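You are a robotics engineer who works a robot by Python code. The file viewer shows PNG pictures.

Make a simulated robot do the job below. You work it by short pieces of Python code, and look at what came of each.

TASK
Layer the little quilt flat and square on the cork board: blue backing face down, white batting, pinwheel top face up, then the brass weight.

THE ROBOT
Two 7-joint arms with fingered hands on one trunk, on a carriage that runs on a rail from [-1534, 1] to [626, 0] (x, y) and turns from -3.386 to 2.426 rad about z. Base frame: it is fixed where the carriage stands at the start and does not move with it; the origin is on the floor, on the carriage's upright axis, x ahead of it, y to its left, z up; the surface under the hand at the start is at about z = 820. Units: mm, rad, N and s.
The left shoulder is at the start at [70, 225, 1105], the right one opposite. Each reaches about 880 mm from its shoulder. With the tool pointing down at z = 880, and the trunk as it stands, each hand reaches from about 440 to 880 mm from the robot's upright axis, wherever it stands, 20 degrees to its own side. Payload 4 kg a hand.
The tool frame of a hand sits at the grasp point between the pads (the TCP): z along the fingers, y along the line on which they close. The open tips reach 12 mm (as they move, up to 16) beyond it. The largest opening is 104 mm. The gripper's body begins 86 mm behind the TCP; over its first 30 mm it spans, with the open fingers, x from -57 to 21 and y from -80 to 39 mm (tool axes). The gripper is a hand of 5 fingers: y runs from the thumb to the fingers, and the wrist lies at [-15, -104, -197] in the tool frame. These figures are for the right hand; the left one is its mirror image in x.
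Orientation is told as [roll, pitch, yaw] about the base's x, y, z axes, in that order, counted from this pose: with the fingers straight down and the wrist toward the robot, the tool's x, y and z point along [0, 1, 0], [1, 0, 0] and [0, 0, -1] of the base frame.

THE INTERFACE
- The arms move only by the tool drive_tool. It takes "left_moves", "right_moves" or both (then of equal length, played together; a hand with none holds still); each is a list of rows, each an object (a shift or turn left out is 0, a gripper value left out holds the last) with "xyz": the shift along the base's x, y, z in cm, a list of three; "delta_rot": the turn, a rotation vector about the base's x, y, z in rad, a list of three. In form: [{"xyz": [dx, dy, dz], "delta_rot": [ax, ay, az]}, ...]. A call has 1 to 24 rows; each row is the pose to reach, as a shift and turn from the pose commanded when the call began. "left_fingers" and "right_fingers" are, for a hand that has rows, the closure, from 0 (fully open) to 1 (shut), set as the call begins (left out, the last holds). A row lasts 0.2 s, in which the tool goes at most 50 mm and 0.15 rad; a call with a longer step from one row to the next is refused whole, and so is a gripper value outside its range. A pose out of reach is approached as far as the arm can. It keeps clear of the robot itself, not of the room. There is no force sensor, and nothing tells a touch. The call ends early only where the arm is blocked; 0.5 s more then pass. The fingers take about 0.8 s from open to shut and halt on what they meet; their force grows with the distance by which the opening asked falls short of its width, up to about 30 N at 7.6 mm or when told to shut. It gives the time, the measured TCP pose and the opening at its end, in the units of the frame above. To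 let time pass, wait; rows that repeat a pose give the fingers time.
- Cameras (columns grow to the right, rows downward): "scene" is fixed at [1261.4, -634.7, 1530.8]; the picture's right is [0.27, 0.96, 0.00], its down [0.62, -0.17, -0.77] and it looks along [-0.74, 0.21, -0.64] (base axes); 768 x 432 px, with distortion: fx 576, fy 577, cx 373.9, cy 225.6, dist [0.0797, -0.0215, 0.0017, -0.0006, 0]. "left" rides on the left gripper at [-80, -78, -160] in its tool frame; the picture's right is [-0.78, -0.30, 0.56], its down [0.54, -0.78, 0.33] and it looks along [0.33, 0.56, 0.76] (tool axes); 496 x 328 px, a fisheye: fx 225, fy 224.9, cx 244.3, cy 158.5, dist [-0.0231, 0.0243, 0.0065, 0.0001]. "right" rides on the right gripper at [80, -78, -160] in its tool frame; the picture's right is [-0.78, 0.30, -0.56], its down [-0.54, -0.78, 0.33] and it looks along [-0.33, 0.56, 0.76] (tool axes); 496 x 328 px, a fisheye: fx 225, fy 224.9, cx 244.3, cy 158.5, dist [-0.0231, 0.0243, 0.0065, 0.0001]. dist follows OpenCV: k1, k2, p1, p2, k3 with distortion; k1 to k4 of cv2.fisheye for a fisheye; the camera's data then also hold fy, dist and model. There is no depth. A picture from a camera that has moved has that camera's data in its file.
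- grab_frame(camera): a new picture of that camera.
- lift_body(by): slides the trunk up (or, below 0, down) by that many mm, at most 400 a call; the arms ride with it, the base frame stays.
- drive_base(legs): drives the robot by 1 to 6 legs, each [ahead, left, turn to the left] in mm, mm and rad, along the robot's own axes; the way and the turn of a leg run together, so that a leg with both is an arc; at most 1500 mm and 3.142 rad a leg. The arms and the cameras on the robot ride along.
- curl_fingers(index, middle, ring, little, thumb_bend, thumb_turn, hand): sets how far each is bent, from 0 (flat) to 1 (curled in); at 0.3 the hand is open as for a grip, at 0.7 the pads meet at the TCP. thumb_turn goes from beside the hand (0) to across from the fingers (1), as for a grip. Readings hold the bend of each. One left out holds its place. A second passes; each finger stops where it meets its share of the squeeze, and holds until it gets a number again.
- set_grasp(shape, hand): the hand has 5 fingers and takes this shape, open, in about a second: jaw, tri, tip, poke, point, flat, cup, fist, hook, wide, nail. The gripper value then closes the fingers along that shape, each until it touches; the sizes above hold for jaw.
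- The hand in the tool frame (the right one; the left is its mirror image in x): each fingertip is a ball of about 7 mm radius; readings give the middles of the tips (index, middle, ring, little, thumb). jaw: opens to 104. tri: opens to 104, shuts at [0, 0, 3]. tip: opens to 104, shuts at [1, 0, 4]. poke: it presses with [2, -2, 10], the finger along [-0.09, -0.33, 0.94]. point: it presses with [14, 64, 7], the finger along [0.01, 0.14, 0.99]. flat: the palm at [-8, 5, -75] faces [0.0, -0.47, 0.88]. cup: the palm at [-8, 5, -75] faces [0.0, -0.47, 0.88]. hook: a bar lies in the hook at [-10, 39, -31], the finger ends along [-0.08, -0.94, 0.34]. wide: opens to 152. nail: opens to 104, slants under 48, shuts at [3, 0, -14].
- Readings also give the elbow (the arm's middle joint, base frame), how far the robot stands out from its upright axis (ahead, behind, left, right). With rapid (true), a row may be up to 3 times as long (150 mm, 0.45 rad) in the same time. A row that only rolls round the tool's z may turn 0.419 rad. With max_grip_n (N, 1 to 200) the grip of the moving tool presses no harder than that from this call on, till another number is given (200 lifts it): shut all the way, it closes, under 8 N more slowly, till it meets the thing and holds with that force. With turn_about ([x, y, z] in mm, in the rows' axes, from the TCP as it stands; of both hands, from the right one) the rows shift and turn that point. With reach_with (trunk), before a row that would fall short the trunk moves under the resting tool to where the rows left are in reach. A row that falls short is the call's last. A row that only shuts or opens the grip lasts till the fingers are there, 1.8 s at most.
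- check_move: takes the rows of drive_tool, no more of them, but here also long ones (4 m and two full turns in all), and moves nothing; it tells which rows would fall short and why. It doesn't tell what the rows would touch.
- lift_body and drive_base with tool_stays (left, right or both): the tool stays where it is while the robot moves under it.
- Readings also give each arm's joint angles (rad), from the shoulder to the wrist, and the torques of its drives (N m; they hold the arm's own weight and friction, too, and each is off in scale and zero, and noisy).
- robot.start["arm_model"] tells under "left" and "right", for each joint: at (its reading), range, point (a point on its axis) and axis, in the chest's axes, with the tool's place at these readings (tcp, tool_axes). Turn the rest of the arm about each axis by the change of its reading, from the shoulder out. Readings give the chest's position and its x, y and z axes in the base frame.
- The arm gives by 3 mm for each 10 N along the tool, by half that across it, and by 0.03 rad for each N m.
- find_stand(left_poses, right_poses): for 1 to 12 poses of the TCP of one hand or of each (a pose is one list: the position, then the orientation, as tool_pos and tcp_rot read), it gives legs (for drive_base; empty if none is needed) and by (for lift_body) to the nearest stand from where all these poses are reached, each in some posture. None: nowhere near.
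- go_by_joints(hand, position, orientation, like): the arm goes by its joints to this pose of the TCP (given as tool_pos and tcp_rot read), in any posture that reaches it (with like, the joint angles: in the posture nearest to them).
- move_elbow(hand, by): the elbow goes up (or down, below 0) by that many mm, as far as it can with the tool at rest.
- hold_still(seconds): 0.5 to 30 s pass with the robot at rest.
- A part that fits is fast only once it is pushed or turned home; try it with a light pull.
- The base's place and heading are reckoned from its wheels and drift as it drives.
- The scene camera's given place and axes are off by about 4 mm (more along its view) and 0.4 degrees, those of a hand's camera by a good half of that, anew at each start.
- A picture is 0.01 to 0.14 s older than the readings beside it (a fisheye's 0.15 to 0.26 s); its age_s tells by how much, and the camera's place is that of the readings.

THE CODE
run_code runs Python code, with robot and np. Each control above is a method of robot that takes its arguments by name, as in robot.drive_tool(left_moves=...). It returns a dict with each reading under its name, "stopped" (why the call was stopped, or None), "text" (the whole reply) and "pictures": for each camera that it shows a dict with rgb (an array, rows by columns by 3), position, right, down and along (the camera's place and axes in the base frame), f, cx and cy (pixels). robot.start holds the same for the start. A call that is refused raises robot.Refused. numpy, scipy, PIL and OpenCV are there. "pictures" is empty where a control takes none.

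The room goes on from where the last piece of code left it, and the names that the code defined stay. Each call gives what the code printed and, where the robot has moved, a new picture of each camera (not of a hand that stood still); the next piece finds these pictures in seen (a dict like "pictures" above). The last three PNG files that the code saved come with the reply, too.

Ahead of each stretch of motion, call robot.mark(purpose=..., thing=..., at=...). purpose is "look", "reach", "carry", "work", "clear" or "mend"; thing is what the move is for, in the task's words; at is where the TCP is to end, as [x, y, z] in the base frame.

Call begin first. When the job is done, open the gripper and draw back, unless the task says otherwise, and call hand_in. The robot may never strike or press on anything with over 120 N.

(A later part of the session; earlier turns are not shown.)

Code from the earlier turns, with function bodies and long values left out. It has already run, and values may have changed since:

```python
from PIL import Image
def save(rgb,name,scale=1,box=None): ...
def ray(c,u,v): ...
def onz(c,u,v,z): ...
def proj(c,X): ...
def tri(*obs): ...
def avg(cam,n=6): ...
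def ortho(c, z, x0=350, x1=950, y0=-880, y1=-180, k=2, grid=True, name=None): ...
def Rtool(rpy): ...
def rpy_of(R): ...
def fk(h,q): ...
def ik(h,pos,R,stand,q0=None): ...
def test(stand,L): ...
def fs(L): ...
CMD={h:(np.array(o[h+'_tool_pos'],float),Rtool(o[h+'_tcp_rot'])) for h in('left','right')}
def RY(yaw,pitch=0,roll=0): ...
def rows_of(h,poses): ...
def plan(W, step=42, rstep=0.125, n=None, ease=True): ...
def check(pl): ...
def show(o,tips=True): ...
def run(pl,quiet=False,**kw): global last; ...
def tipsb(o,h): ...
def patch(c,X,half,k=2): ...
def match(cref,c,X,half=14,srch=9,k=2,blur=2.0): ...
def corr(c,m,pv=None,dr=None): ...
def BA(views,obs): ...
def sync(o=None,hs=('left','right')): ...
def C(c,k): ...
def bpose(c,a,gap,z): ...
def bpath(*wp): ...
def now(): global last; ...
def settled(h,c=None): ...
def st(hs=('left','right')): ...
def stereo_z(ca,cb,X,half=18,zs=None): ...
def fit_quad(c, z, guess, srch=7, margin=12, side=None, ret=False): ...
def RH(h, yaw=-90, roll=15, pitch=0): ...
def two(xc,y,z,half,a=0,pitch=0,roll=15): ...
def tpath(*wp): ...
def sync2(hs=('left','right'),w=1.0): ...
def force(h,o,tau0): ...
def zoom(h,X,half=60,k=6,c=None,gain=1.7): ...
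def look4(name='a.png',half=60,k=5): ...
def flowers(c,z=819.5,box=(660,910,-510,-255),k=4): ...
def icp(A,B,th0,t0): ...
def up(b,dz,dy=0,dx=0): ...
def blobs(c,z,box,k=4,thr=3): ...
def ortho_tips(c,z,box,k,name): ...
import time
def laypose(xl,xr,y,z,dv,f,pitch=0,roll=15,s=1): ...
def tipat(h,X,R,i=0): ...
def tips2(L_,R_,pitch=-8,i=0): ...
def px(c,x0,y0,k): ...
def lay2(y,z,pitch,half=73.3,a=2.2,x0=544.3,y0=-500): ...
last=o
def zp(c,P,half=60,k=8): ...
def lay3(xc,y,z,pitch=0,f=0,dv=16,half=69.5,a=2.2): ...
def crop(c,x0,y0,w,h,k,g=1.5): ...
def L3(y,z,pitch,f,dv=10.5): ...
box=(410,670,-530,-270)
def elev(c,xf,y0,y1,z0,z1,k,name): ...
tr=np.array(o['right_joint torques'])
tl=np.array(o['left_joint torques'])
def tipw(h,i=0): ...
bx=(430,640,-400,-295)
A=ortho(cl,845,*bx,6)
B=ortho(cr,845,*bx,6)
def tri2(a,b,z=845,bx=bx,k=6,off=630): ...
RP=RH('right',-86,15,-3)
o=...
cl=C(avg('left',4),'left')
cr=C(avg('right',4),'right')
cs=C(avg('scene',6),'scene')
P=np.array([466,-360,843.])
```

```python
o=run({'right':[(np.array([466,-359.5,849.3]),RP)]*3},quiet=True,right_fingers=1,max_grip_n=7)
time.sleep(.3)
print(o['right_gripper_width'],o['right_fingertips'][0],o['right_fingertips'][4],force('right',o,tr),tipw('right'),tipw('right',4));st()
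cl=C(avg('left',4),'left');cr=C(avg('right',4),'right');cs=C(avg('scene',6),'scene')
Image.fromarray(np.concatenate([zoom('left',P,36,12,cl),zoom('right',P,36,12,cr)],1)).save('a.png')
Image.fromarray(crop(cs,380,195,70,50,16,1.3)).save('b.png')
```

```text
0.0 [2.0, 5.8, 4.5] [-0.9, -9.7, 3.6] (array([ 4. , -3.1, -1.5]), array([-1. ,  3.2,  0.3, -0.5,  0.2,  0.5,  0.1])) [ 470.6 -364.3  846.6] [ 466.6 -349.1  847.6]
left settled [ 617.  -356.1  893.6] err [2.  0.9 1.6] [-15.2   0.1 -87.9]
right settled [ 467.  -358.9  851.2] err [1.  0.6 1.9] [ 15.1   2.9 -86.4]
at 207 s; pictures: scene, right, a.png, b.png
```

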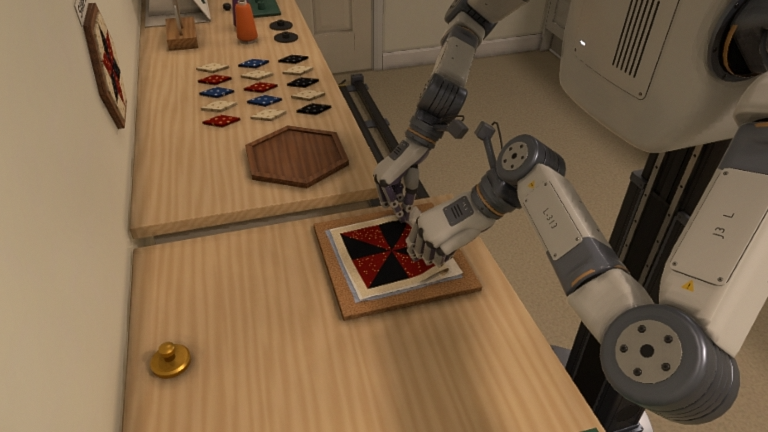

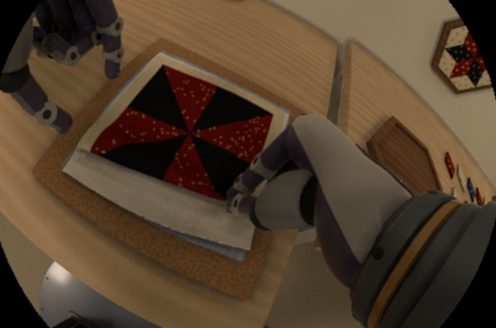

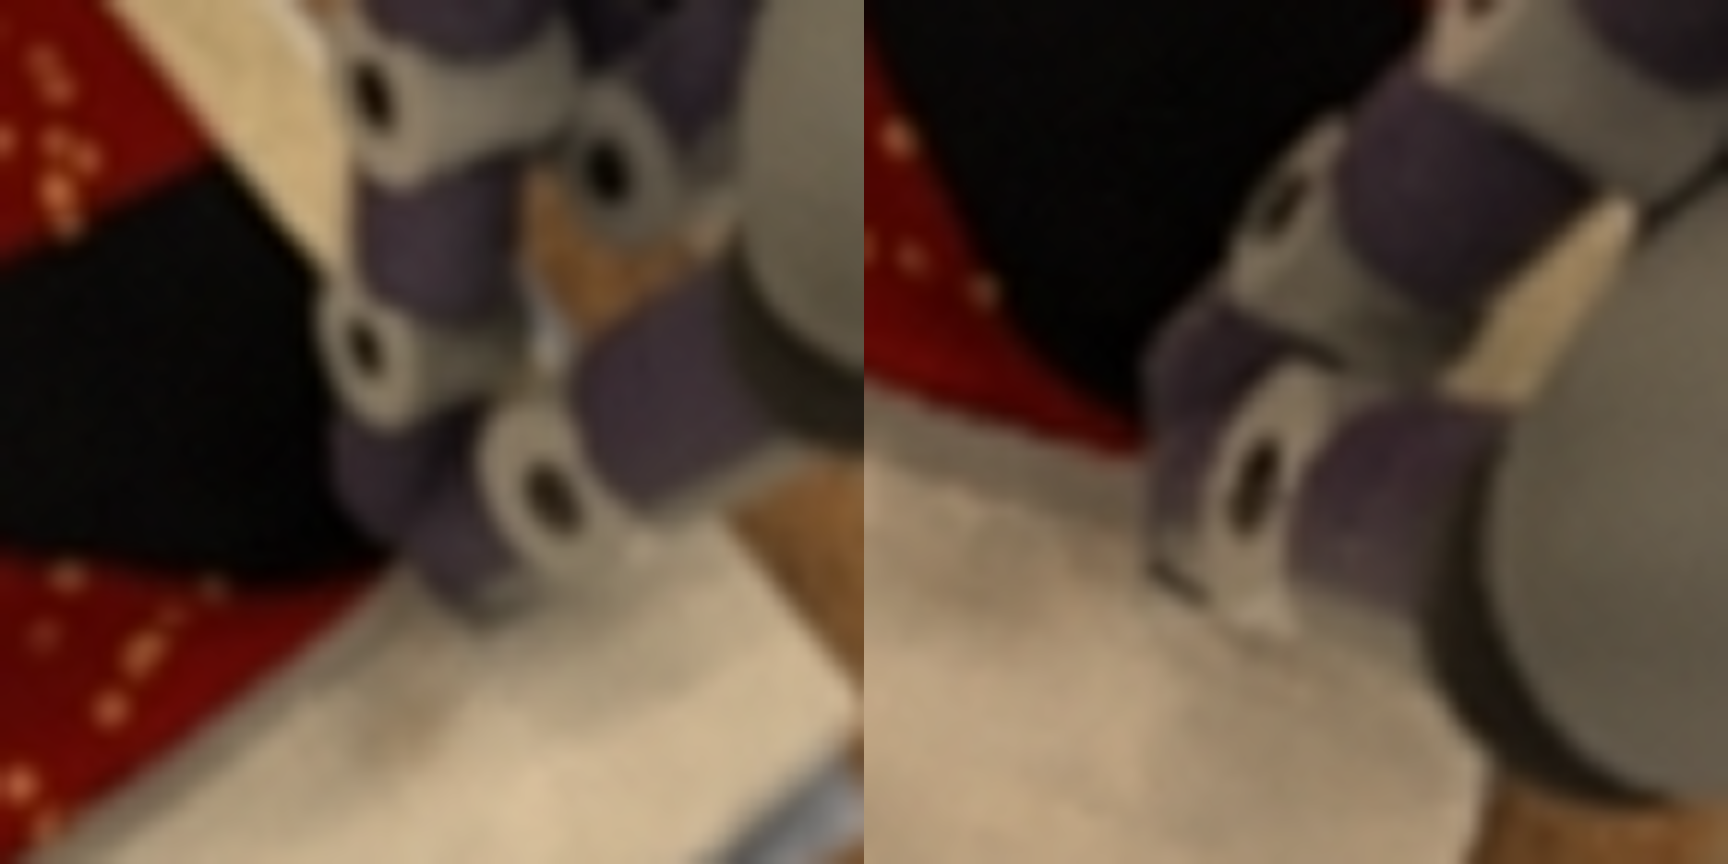

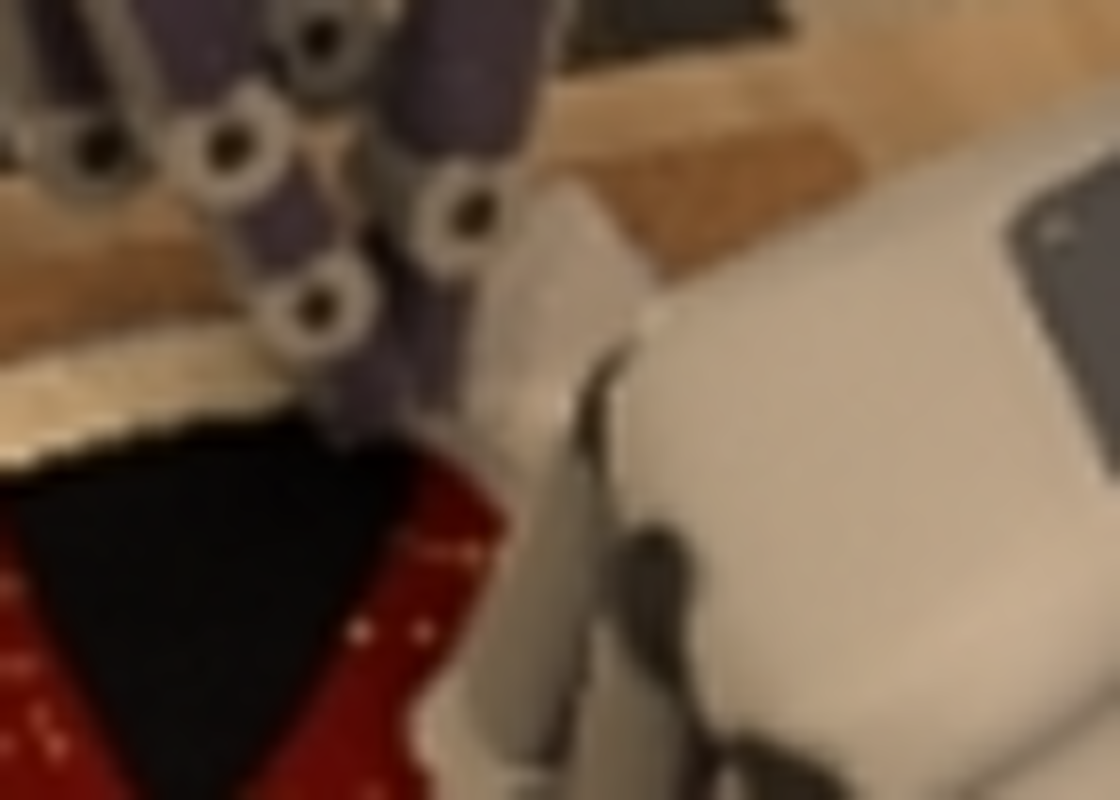

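```python
print(last['right_bend'])
bx=(420,640,-420,-280)
A=ortho(cl,837,*bx,5);B=ortho(cr,837,*bx,5)
Image.fromarray((np.concatenate([A,B],1)*1.5).clip(0,255).astype(np.uint8)).save('a.png')
Image.fromarray(np.concatenate([crop(cl,300,110,150,130,7),crop(cr,150,150,150,130,7)],1)).save('b.png')
```

```text
[0.69, 0.93, 0.95, 0.96, 0.7, 1.0]
at 207 s; pictures: a.png
```

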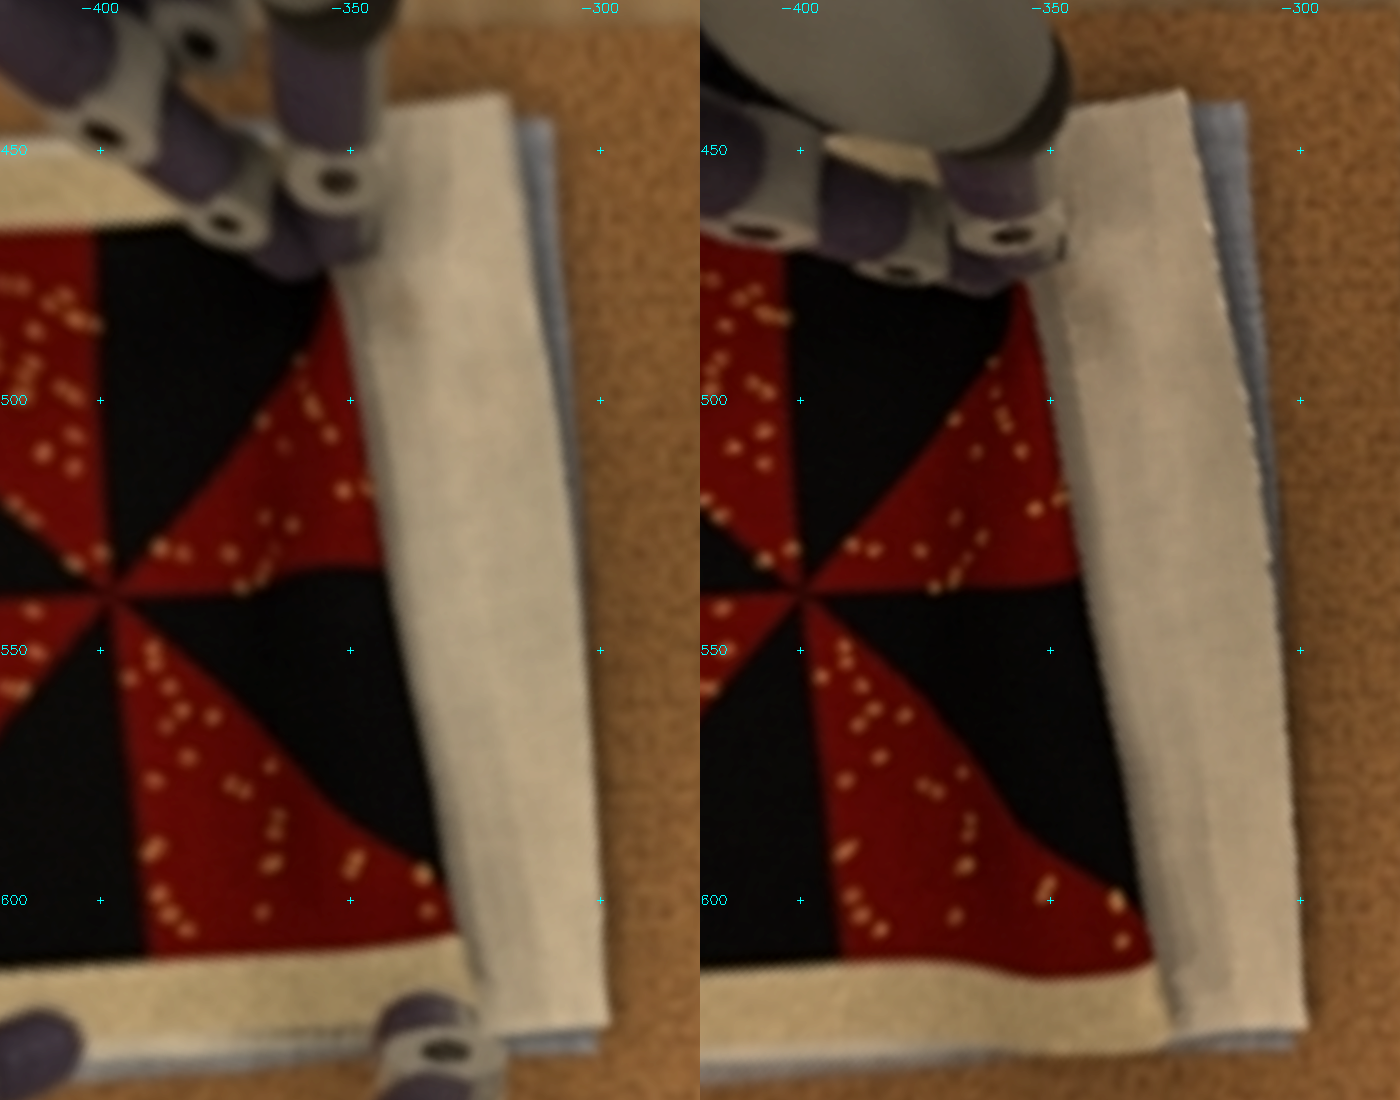

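```python
RS=RH('left',-94,60,0)
def tip75(X,R):return (np.array(X,float)-R@np.array([-1.2,20.3,4.0]),R)
robot.mark(purpose='mend',thing='pinwheel top',at=[643,-318,848])
Wl=[(np.array([638,-335,880.]),RH('left',-91,38,0)),tip75([645,-338,860],RH('left',-94,56,0)),tip75([638,-338,846],RS)]
pl=plan({'left':Wl},step=16,rstep=.11);n=len(pl['left'])
pl['right']=[(np.array([466,-359.5,849.3 if i<2 else 848.3]),RP) for i in range(n)]
print(check(pl))
o=run(pl,quiet=True,left_fingers=.75,right_fingers=.68)
time.sleep(.3)
cl=C(avg('left',6),'left');cr=C(avg('right',6),'right');cs=C(avg('scene',6),'scene')
P=np.array([625,-335,846.])
Image.fromarray(np.concatenate([zoom('left',P,45,10,cl),zoom('right',P,45,10,cr)],1)).save('a.png')
ortho_tips(cs,837,box,4,'b.png');ortho_tips(cr,837,box,4,'c.png')
st();print(tipw('left'),tipw('left',4),o['left_fingertips'])
```

```text
every row is in reach
left fingertips at the last pose, as now bent (base frame): [[638.0, -348.0, 845.0], [689.0, -318.0, 864.0], [705.0, -316.0, 853.0], [717.0, -314.0, 846.0], [644.0, -287.0, 846.0]]
right fingertips at the last pose, as now bent (base frame): [[471.0, -361.0, 846.0], [443.0, -360.0, 901.0], [425.0, -358.0, 903.0], [413.0, -359.0, 906.0], [466.0, -354.0, 845.0]]
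left settled [ 643.8 -317.   848.2] err [0.3 1.  1.2] [-60.3  -0.  -94.2]
right settled [ 467.9 -361.1  848.4] err [ 1.9 -1.6  0.1] [ 15.2   2.8 -86.3]
[ 638.6 -336.9  846. ] [ 642.8 -295.1  846.6] [[0.1, 20.2, 4.3], [9.9, -4.2, -47.0], [25.5, -7.2, -55.9], [37.0, -9.0, -62.1], [0.1, -21.8, 3.0]]
at 209 s; pictures: scene, right, left, a.png, b.png, c.png
```

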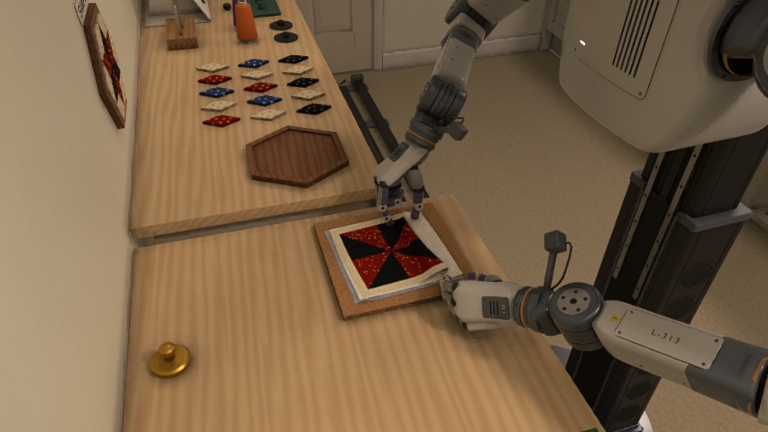

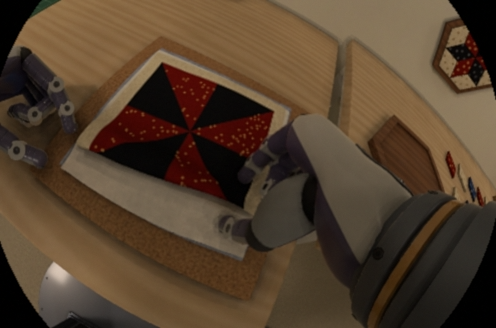

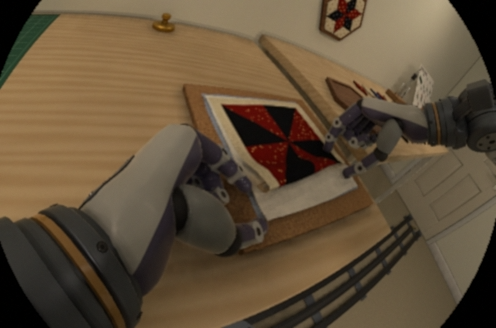

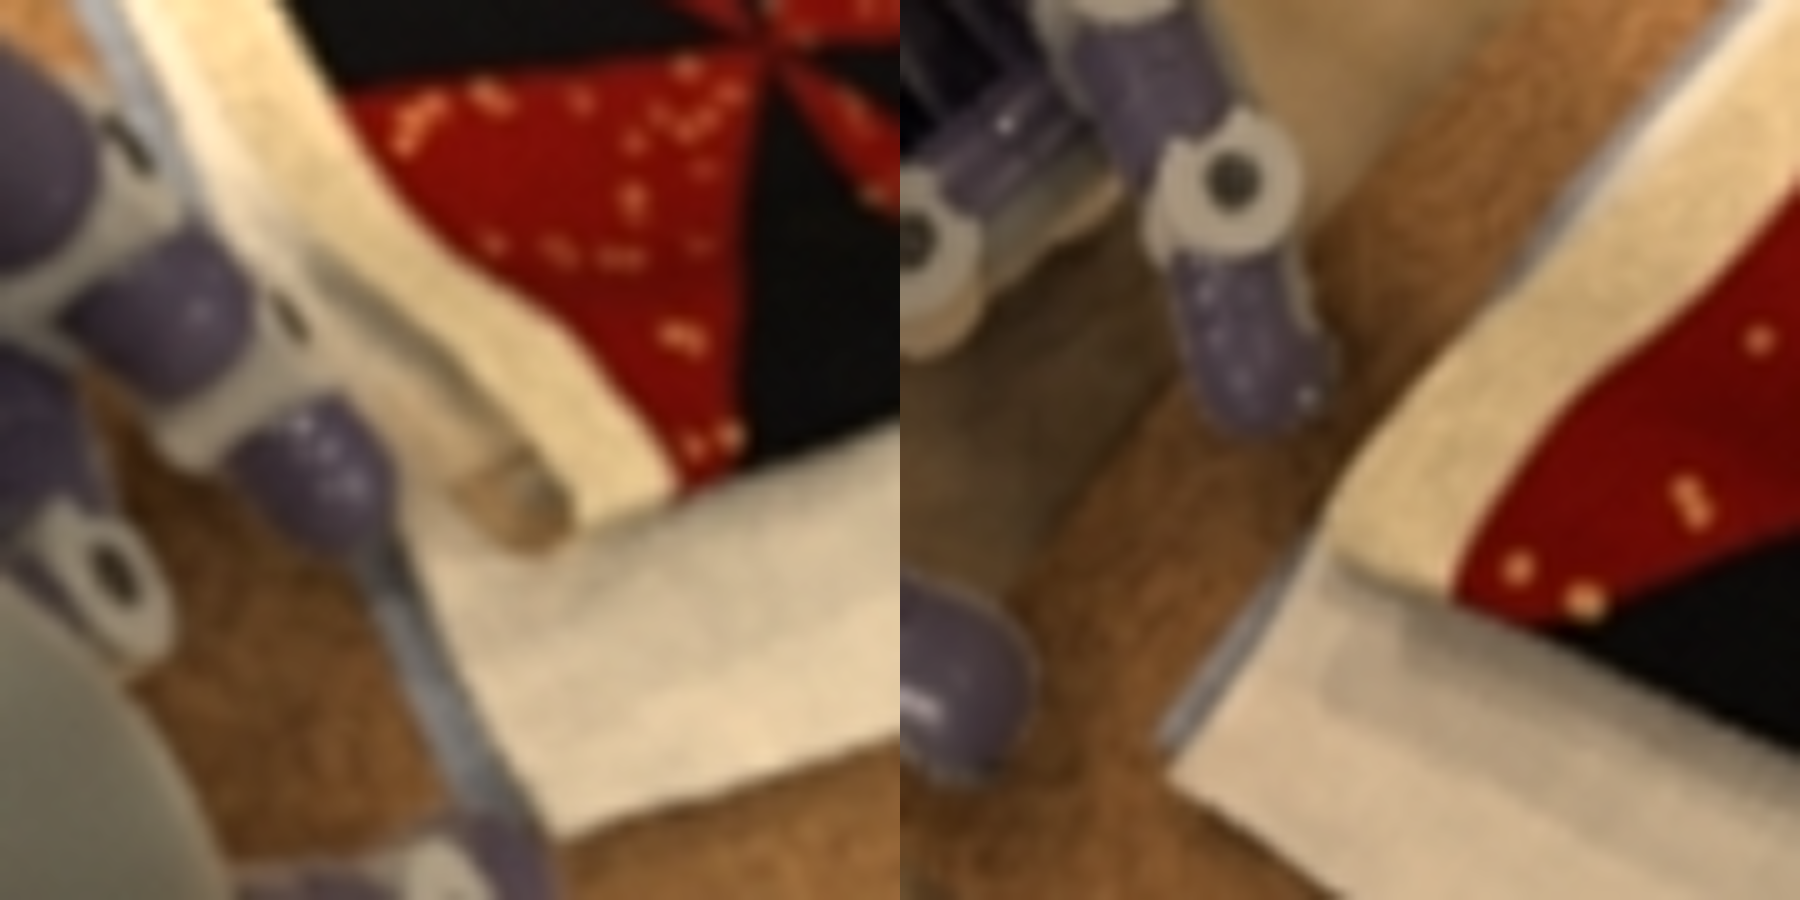

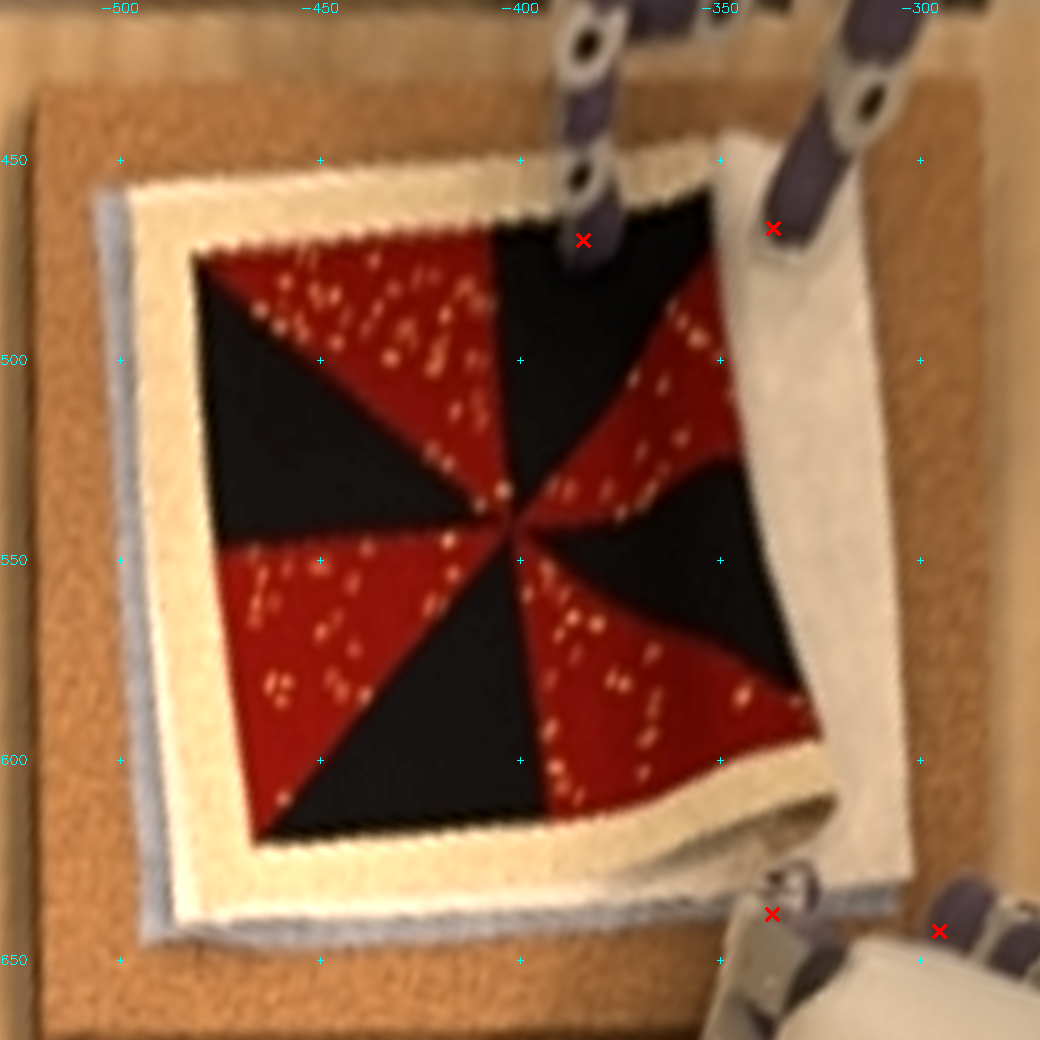

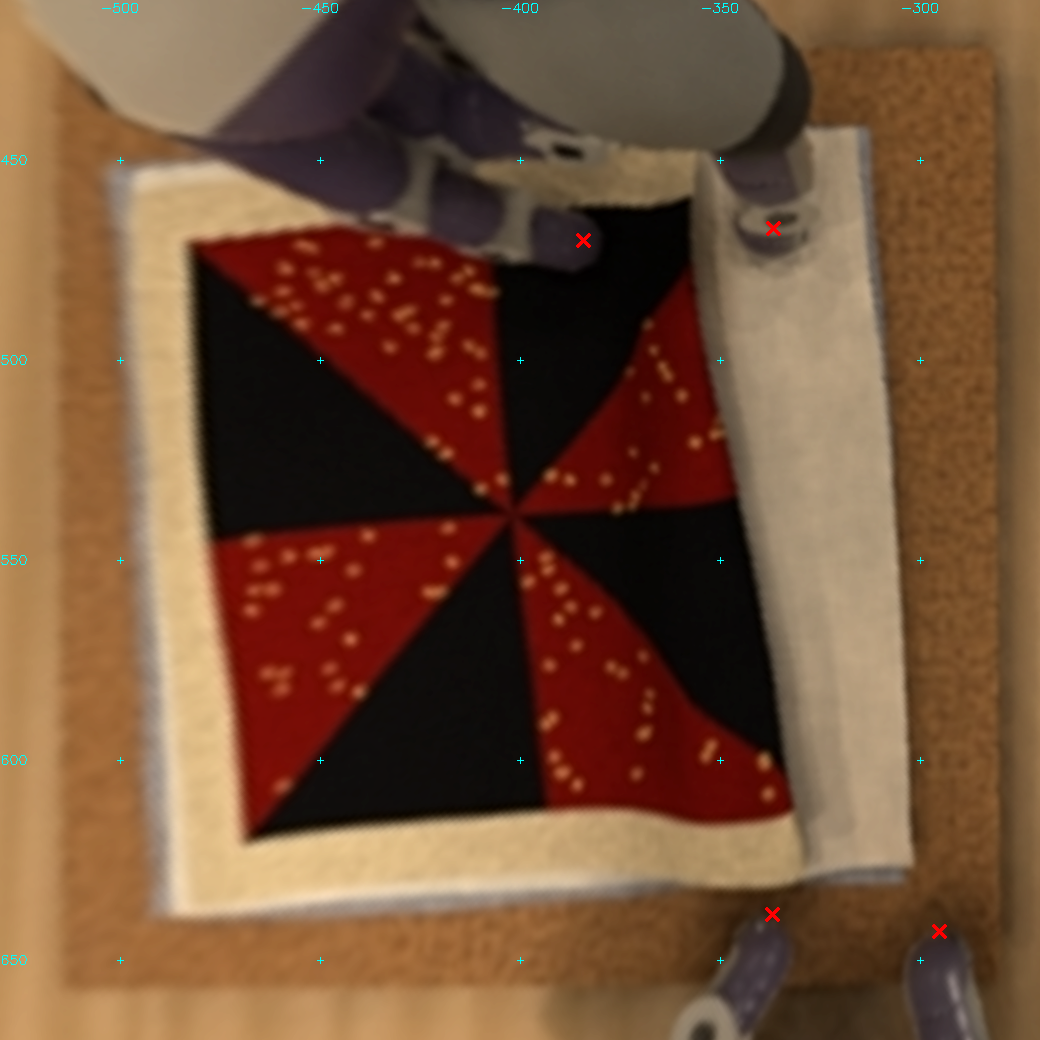

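```python
fl=zp(cl,P,45,10);fr=zp(cr,P,45,10)
for n,a,b in [('tip',(332,485),(365,372)),('front edge',(578,522),(433,548)),('front border',(680,490),(553,600)),('dot',(731,436),(686,600)),('dot2',(695,443),(618,569)),('dot3',(683,338),(792,502)),('white corner',(565,838),(268,775))]:
    print(n,tri(fl(*a),fr(*b)))
elev(cl,lambda y:623+0*y,-380,-300,825,875,12,'b.png')
elev(cs,lambda y:623+0*y,-380,-300,825,875,12,'c.png')
```

```text
tip (array([ 640. , -335.4,  846.1]), [1.6, 1.6])
front edge (array([ 618.2, -325.5,  849.5]), [0.9, 0.9])
front border (array([ 604.3, -327.7,  849.4]), [1.2, 1.2])
dot (array([ 593.4, -334.1,  848.6]), [1.8, 1.8])
dot2 (array([ 600.2, -332.8,  850.2]), [1.6, 1.6])
dot3 (array([ 591.5, -347.5,  847.4]), [1.8, 1.8])
white corner (array([ 625.7, -300.2,  837.3]), [1.8, 1.8])
at 209 s; pictures: b.png, c.png
```

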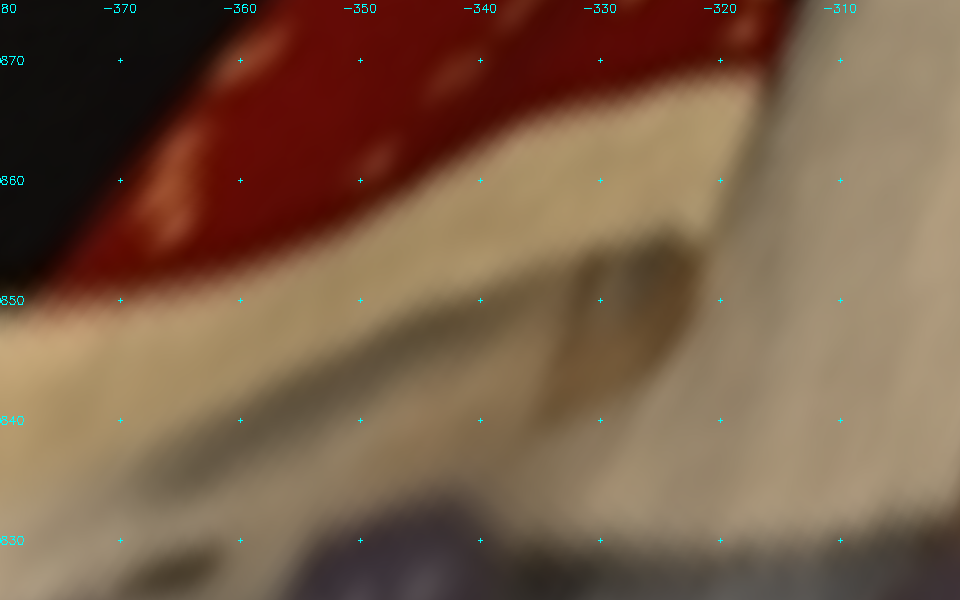

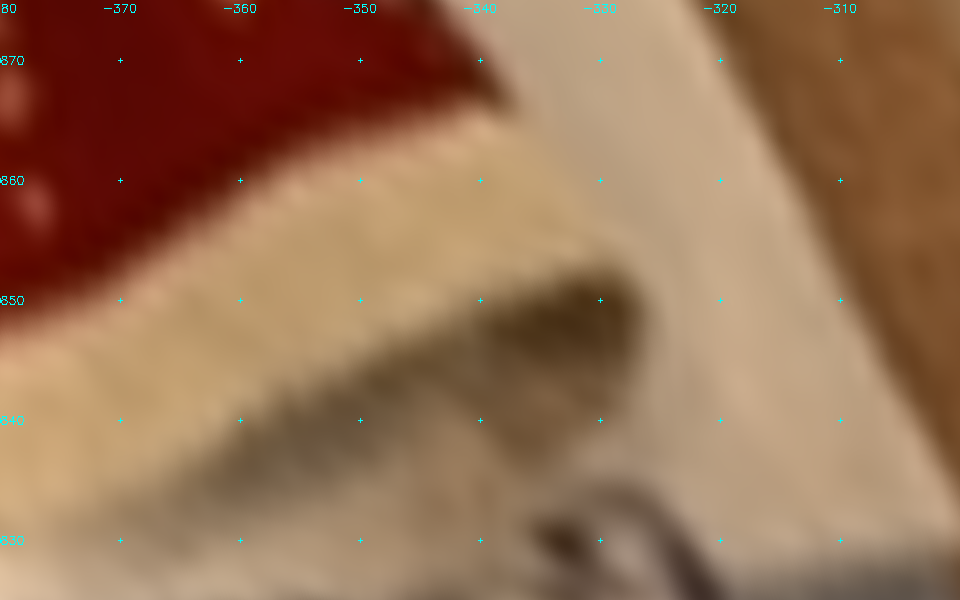

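```python
robot.mark(purpose='mend',thing='pinwheel top',at=[610,-315,848])
o=run(plan({'left':[tip75([629,-339.3,844.3],RS),tip75([619,-339,844],RS),tip75([604,-335,845.5],RS)]},step=6),quiet=True)
time.sleep(.3)
cl=C(avg('left',4),'left');cr=C(avg('right',4),'right')
P=np.array([612,-332,846.])
Image.fromarray(np.concatenate([zoom('left',P,45,10,cl),zoom('right',P,45,10,cr)],1)).save('a.png')
st();print(tipw('left'),tipw('left',4))
```

```text
left settled [ 611.  -316.4  850. ] err [ 1.5 -1.4  3.6] [-60.   -0.1 -94.2]
right settled [ 467.9 -361.1  848.3] err [ 1.9 -1.6  0. ] [ 15.1   2.8 -86.3]
[ 605.9 -336.3  847.8] [ 610.1 -294.5  848.4]
at 212 s; pictures: scene, left, a.png
```

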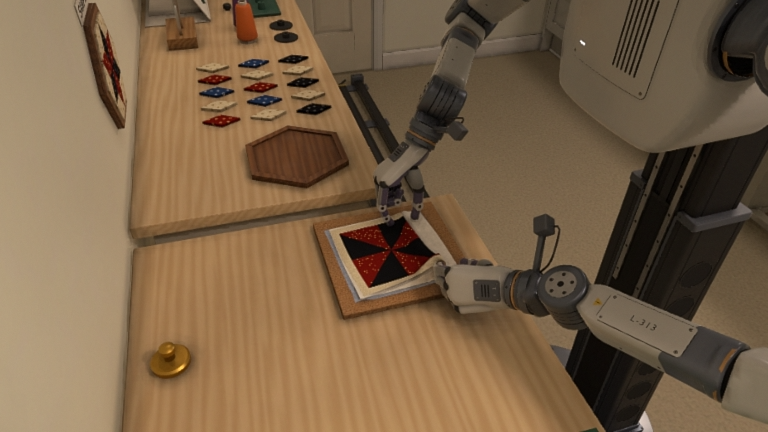

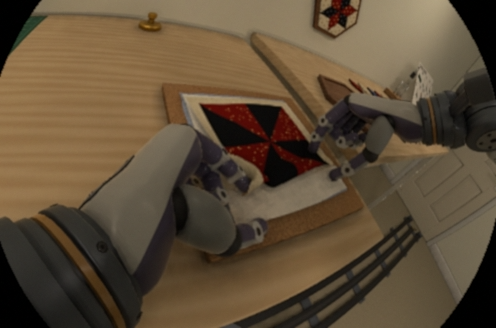

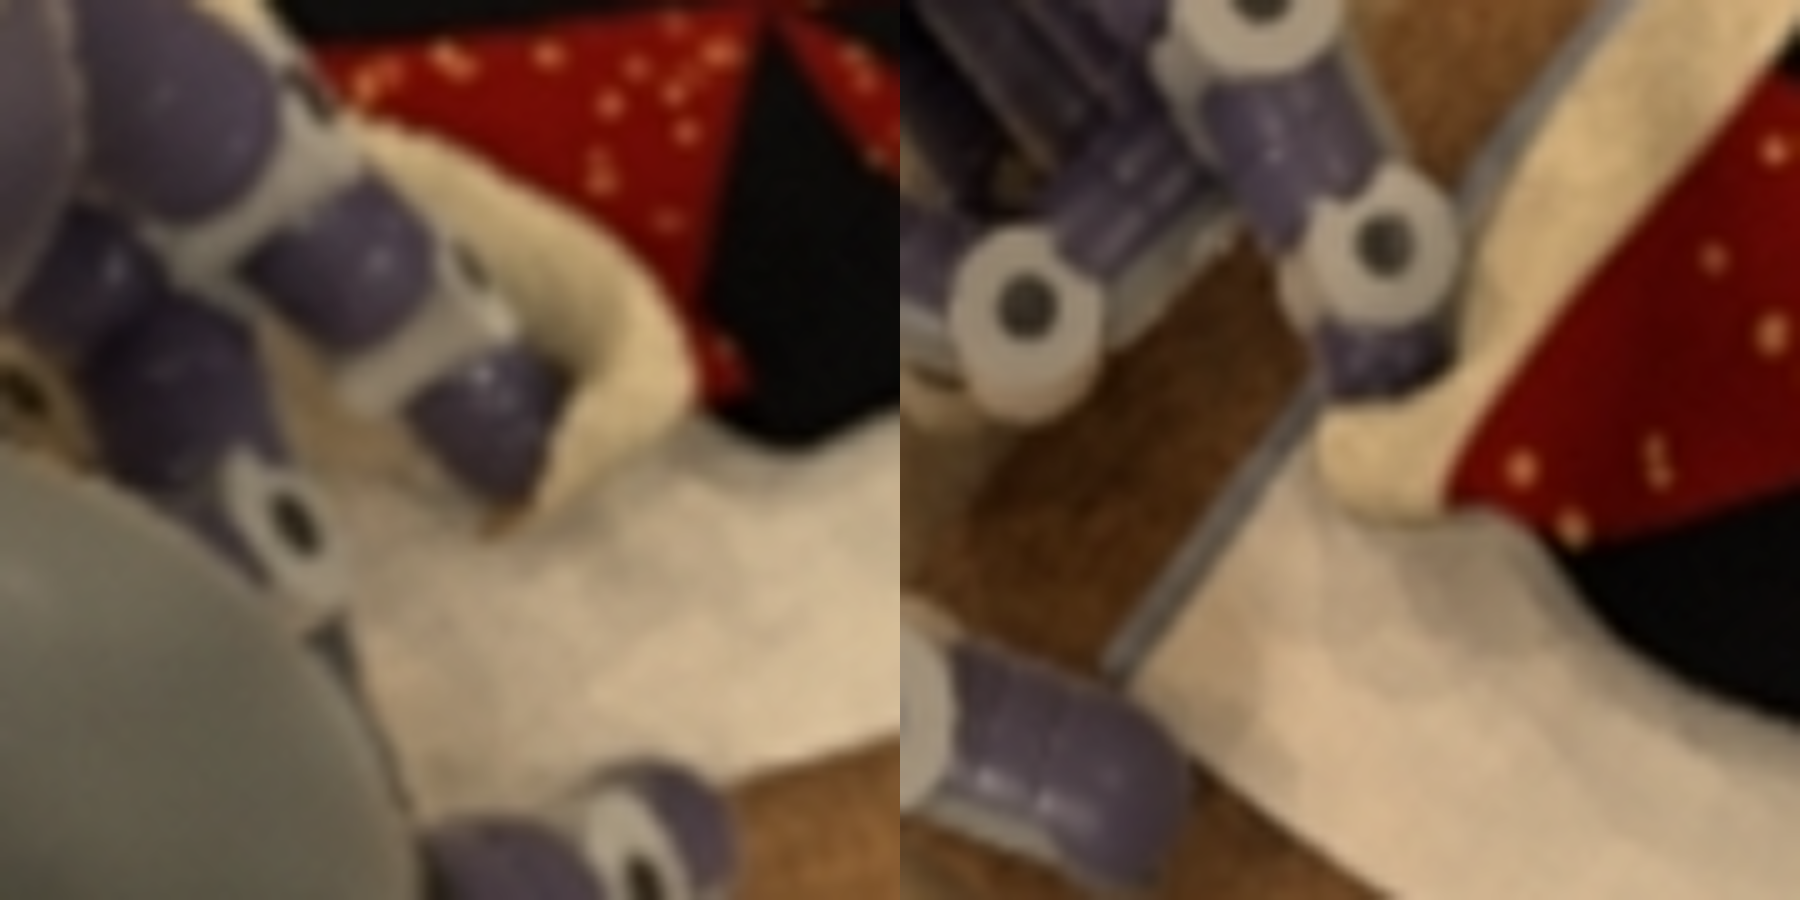

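```python
print(force('left',last,tl))
p0=CMD['left'][0].copy()
o=run({'left':[(p0+[-.5,-1,3],RS),(p0+[-1,-4,6],RS),(p0+[-1,-5,7],RS),(p0+[-1,-5,7],RS)]},quiet=True,left_fingers=1,max_grip_n=10)
time.sleep(.3)
print(o['left_gripper_width'],o['left_fingertips'][0],o['left_fingertips'][4])
cl=C(avg('left',4),'left');cr=C(avg('right',4),'right');cs=C(avg('scene',6),'scene')
P=np.array([610,-325,852.])
Image.fromarray(np.concatenate([zoom('left',P,45,10,cl),zoom('right',P,45,10,cr)],1)).save('a.png')
ortho_tips(cs,837,box,4,'b.png')
st();print(tipw('left'),tipw('left',4))
```

```text
(array([6.1, 1.1, 4.1]), array([ 0.5,  0.2,  0. , -0.3,  0. ,  0.1,  0.1]))
0.0 [-2.2, 5.3, 4.1] [0.9, -8.4, 4.3]
left settled [ 609.6 -320.4  854.8] err [ 1.1 -0.3  1.3] [-60.2   0.1 -94.1]
right settled [ 467.8 -361.3  848.4] err [ 1.8 -1.8  0.1] [ 15.2   2.8 -86.3]
[ 604.6 -325.3  854.8] [ 606.9 -311.8  852. ]
at 217 s; pictures: scene, left, a.png, b.png
```

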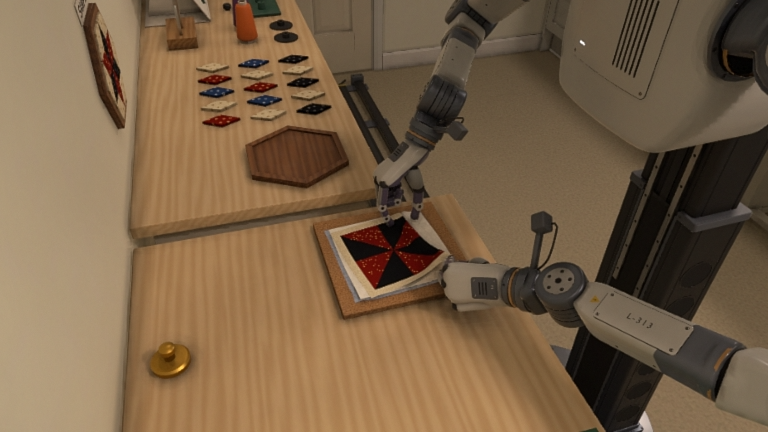

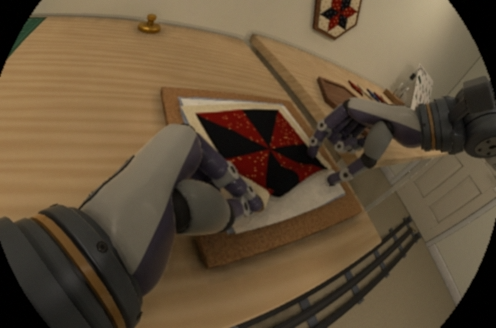

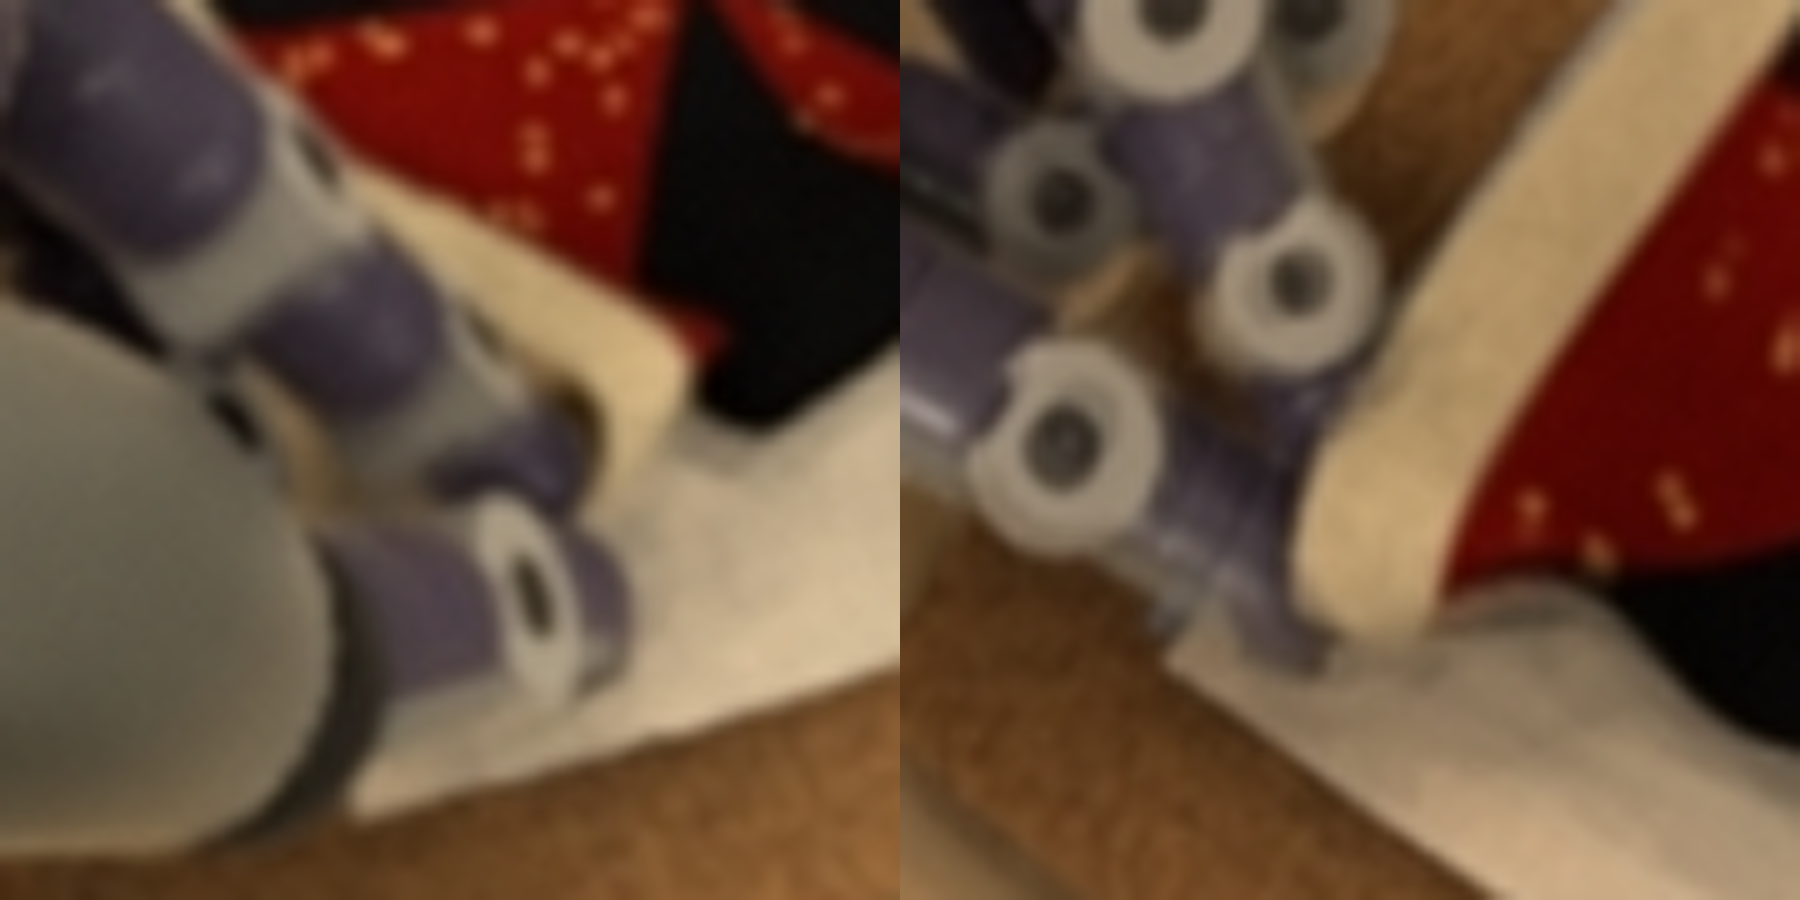

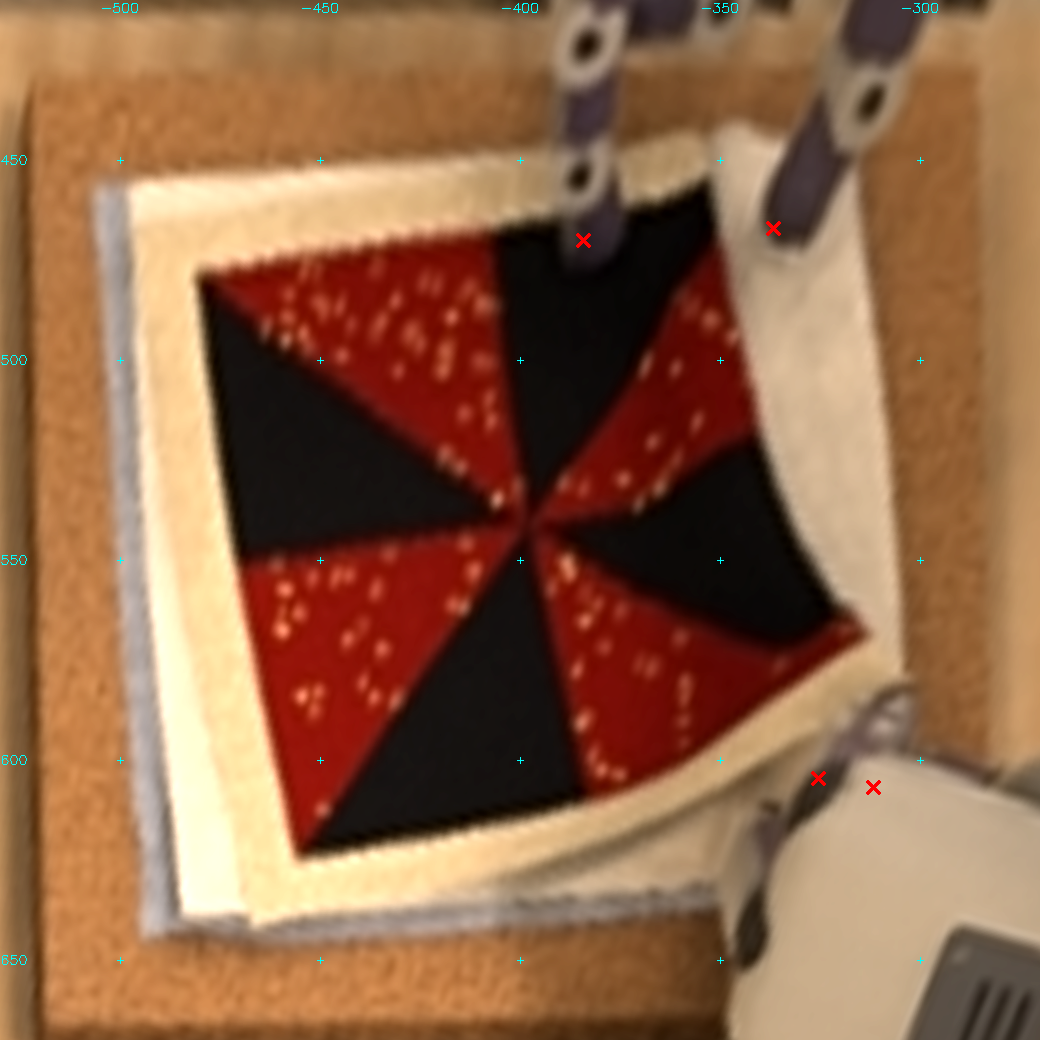

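```python
cl=C(avg('left',10),'left');cr=C(avg('right',10),'right');cs=C(avg('scene',8),'scene')
P=np.array([605,-319,853.])
Image.fromarray(np.concatenate([zoom('left',P,22,20,cl,2.2),zoom('right',P,22,20,cr,2.2)],1)).save('a.png')
Bq=fit_quad(cs,829.5,[(420,-520),(660,-519),(659,-279),(419,-280)])
ortho(cs,829.5,390,700,-550,-250,3.5,name='b.png');
```

```text
corners [[419.8, -521.3], [660.0, -517.5], [656.8, -277.1], [417.1, -281.8]] ctr [ 538.5 -399.4] sides [240.2 240.4 239.7 239.5] ang [0.9 0.8 1.1 0.6] [(72, 73), (60, 73), (39, 73), (53, 73)]
at 221 s; pictures: a.png, b.png
```

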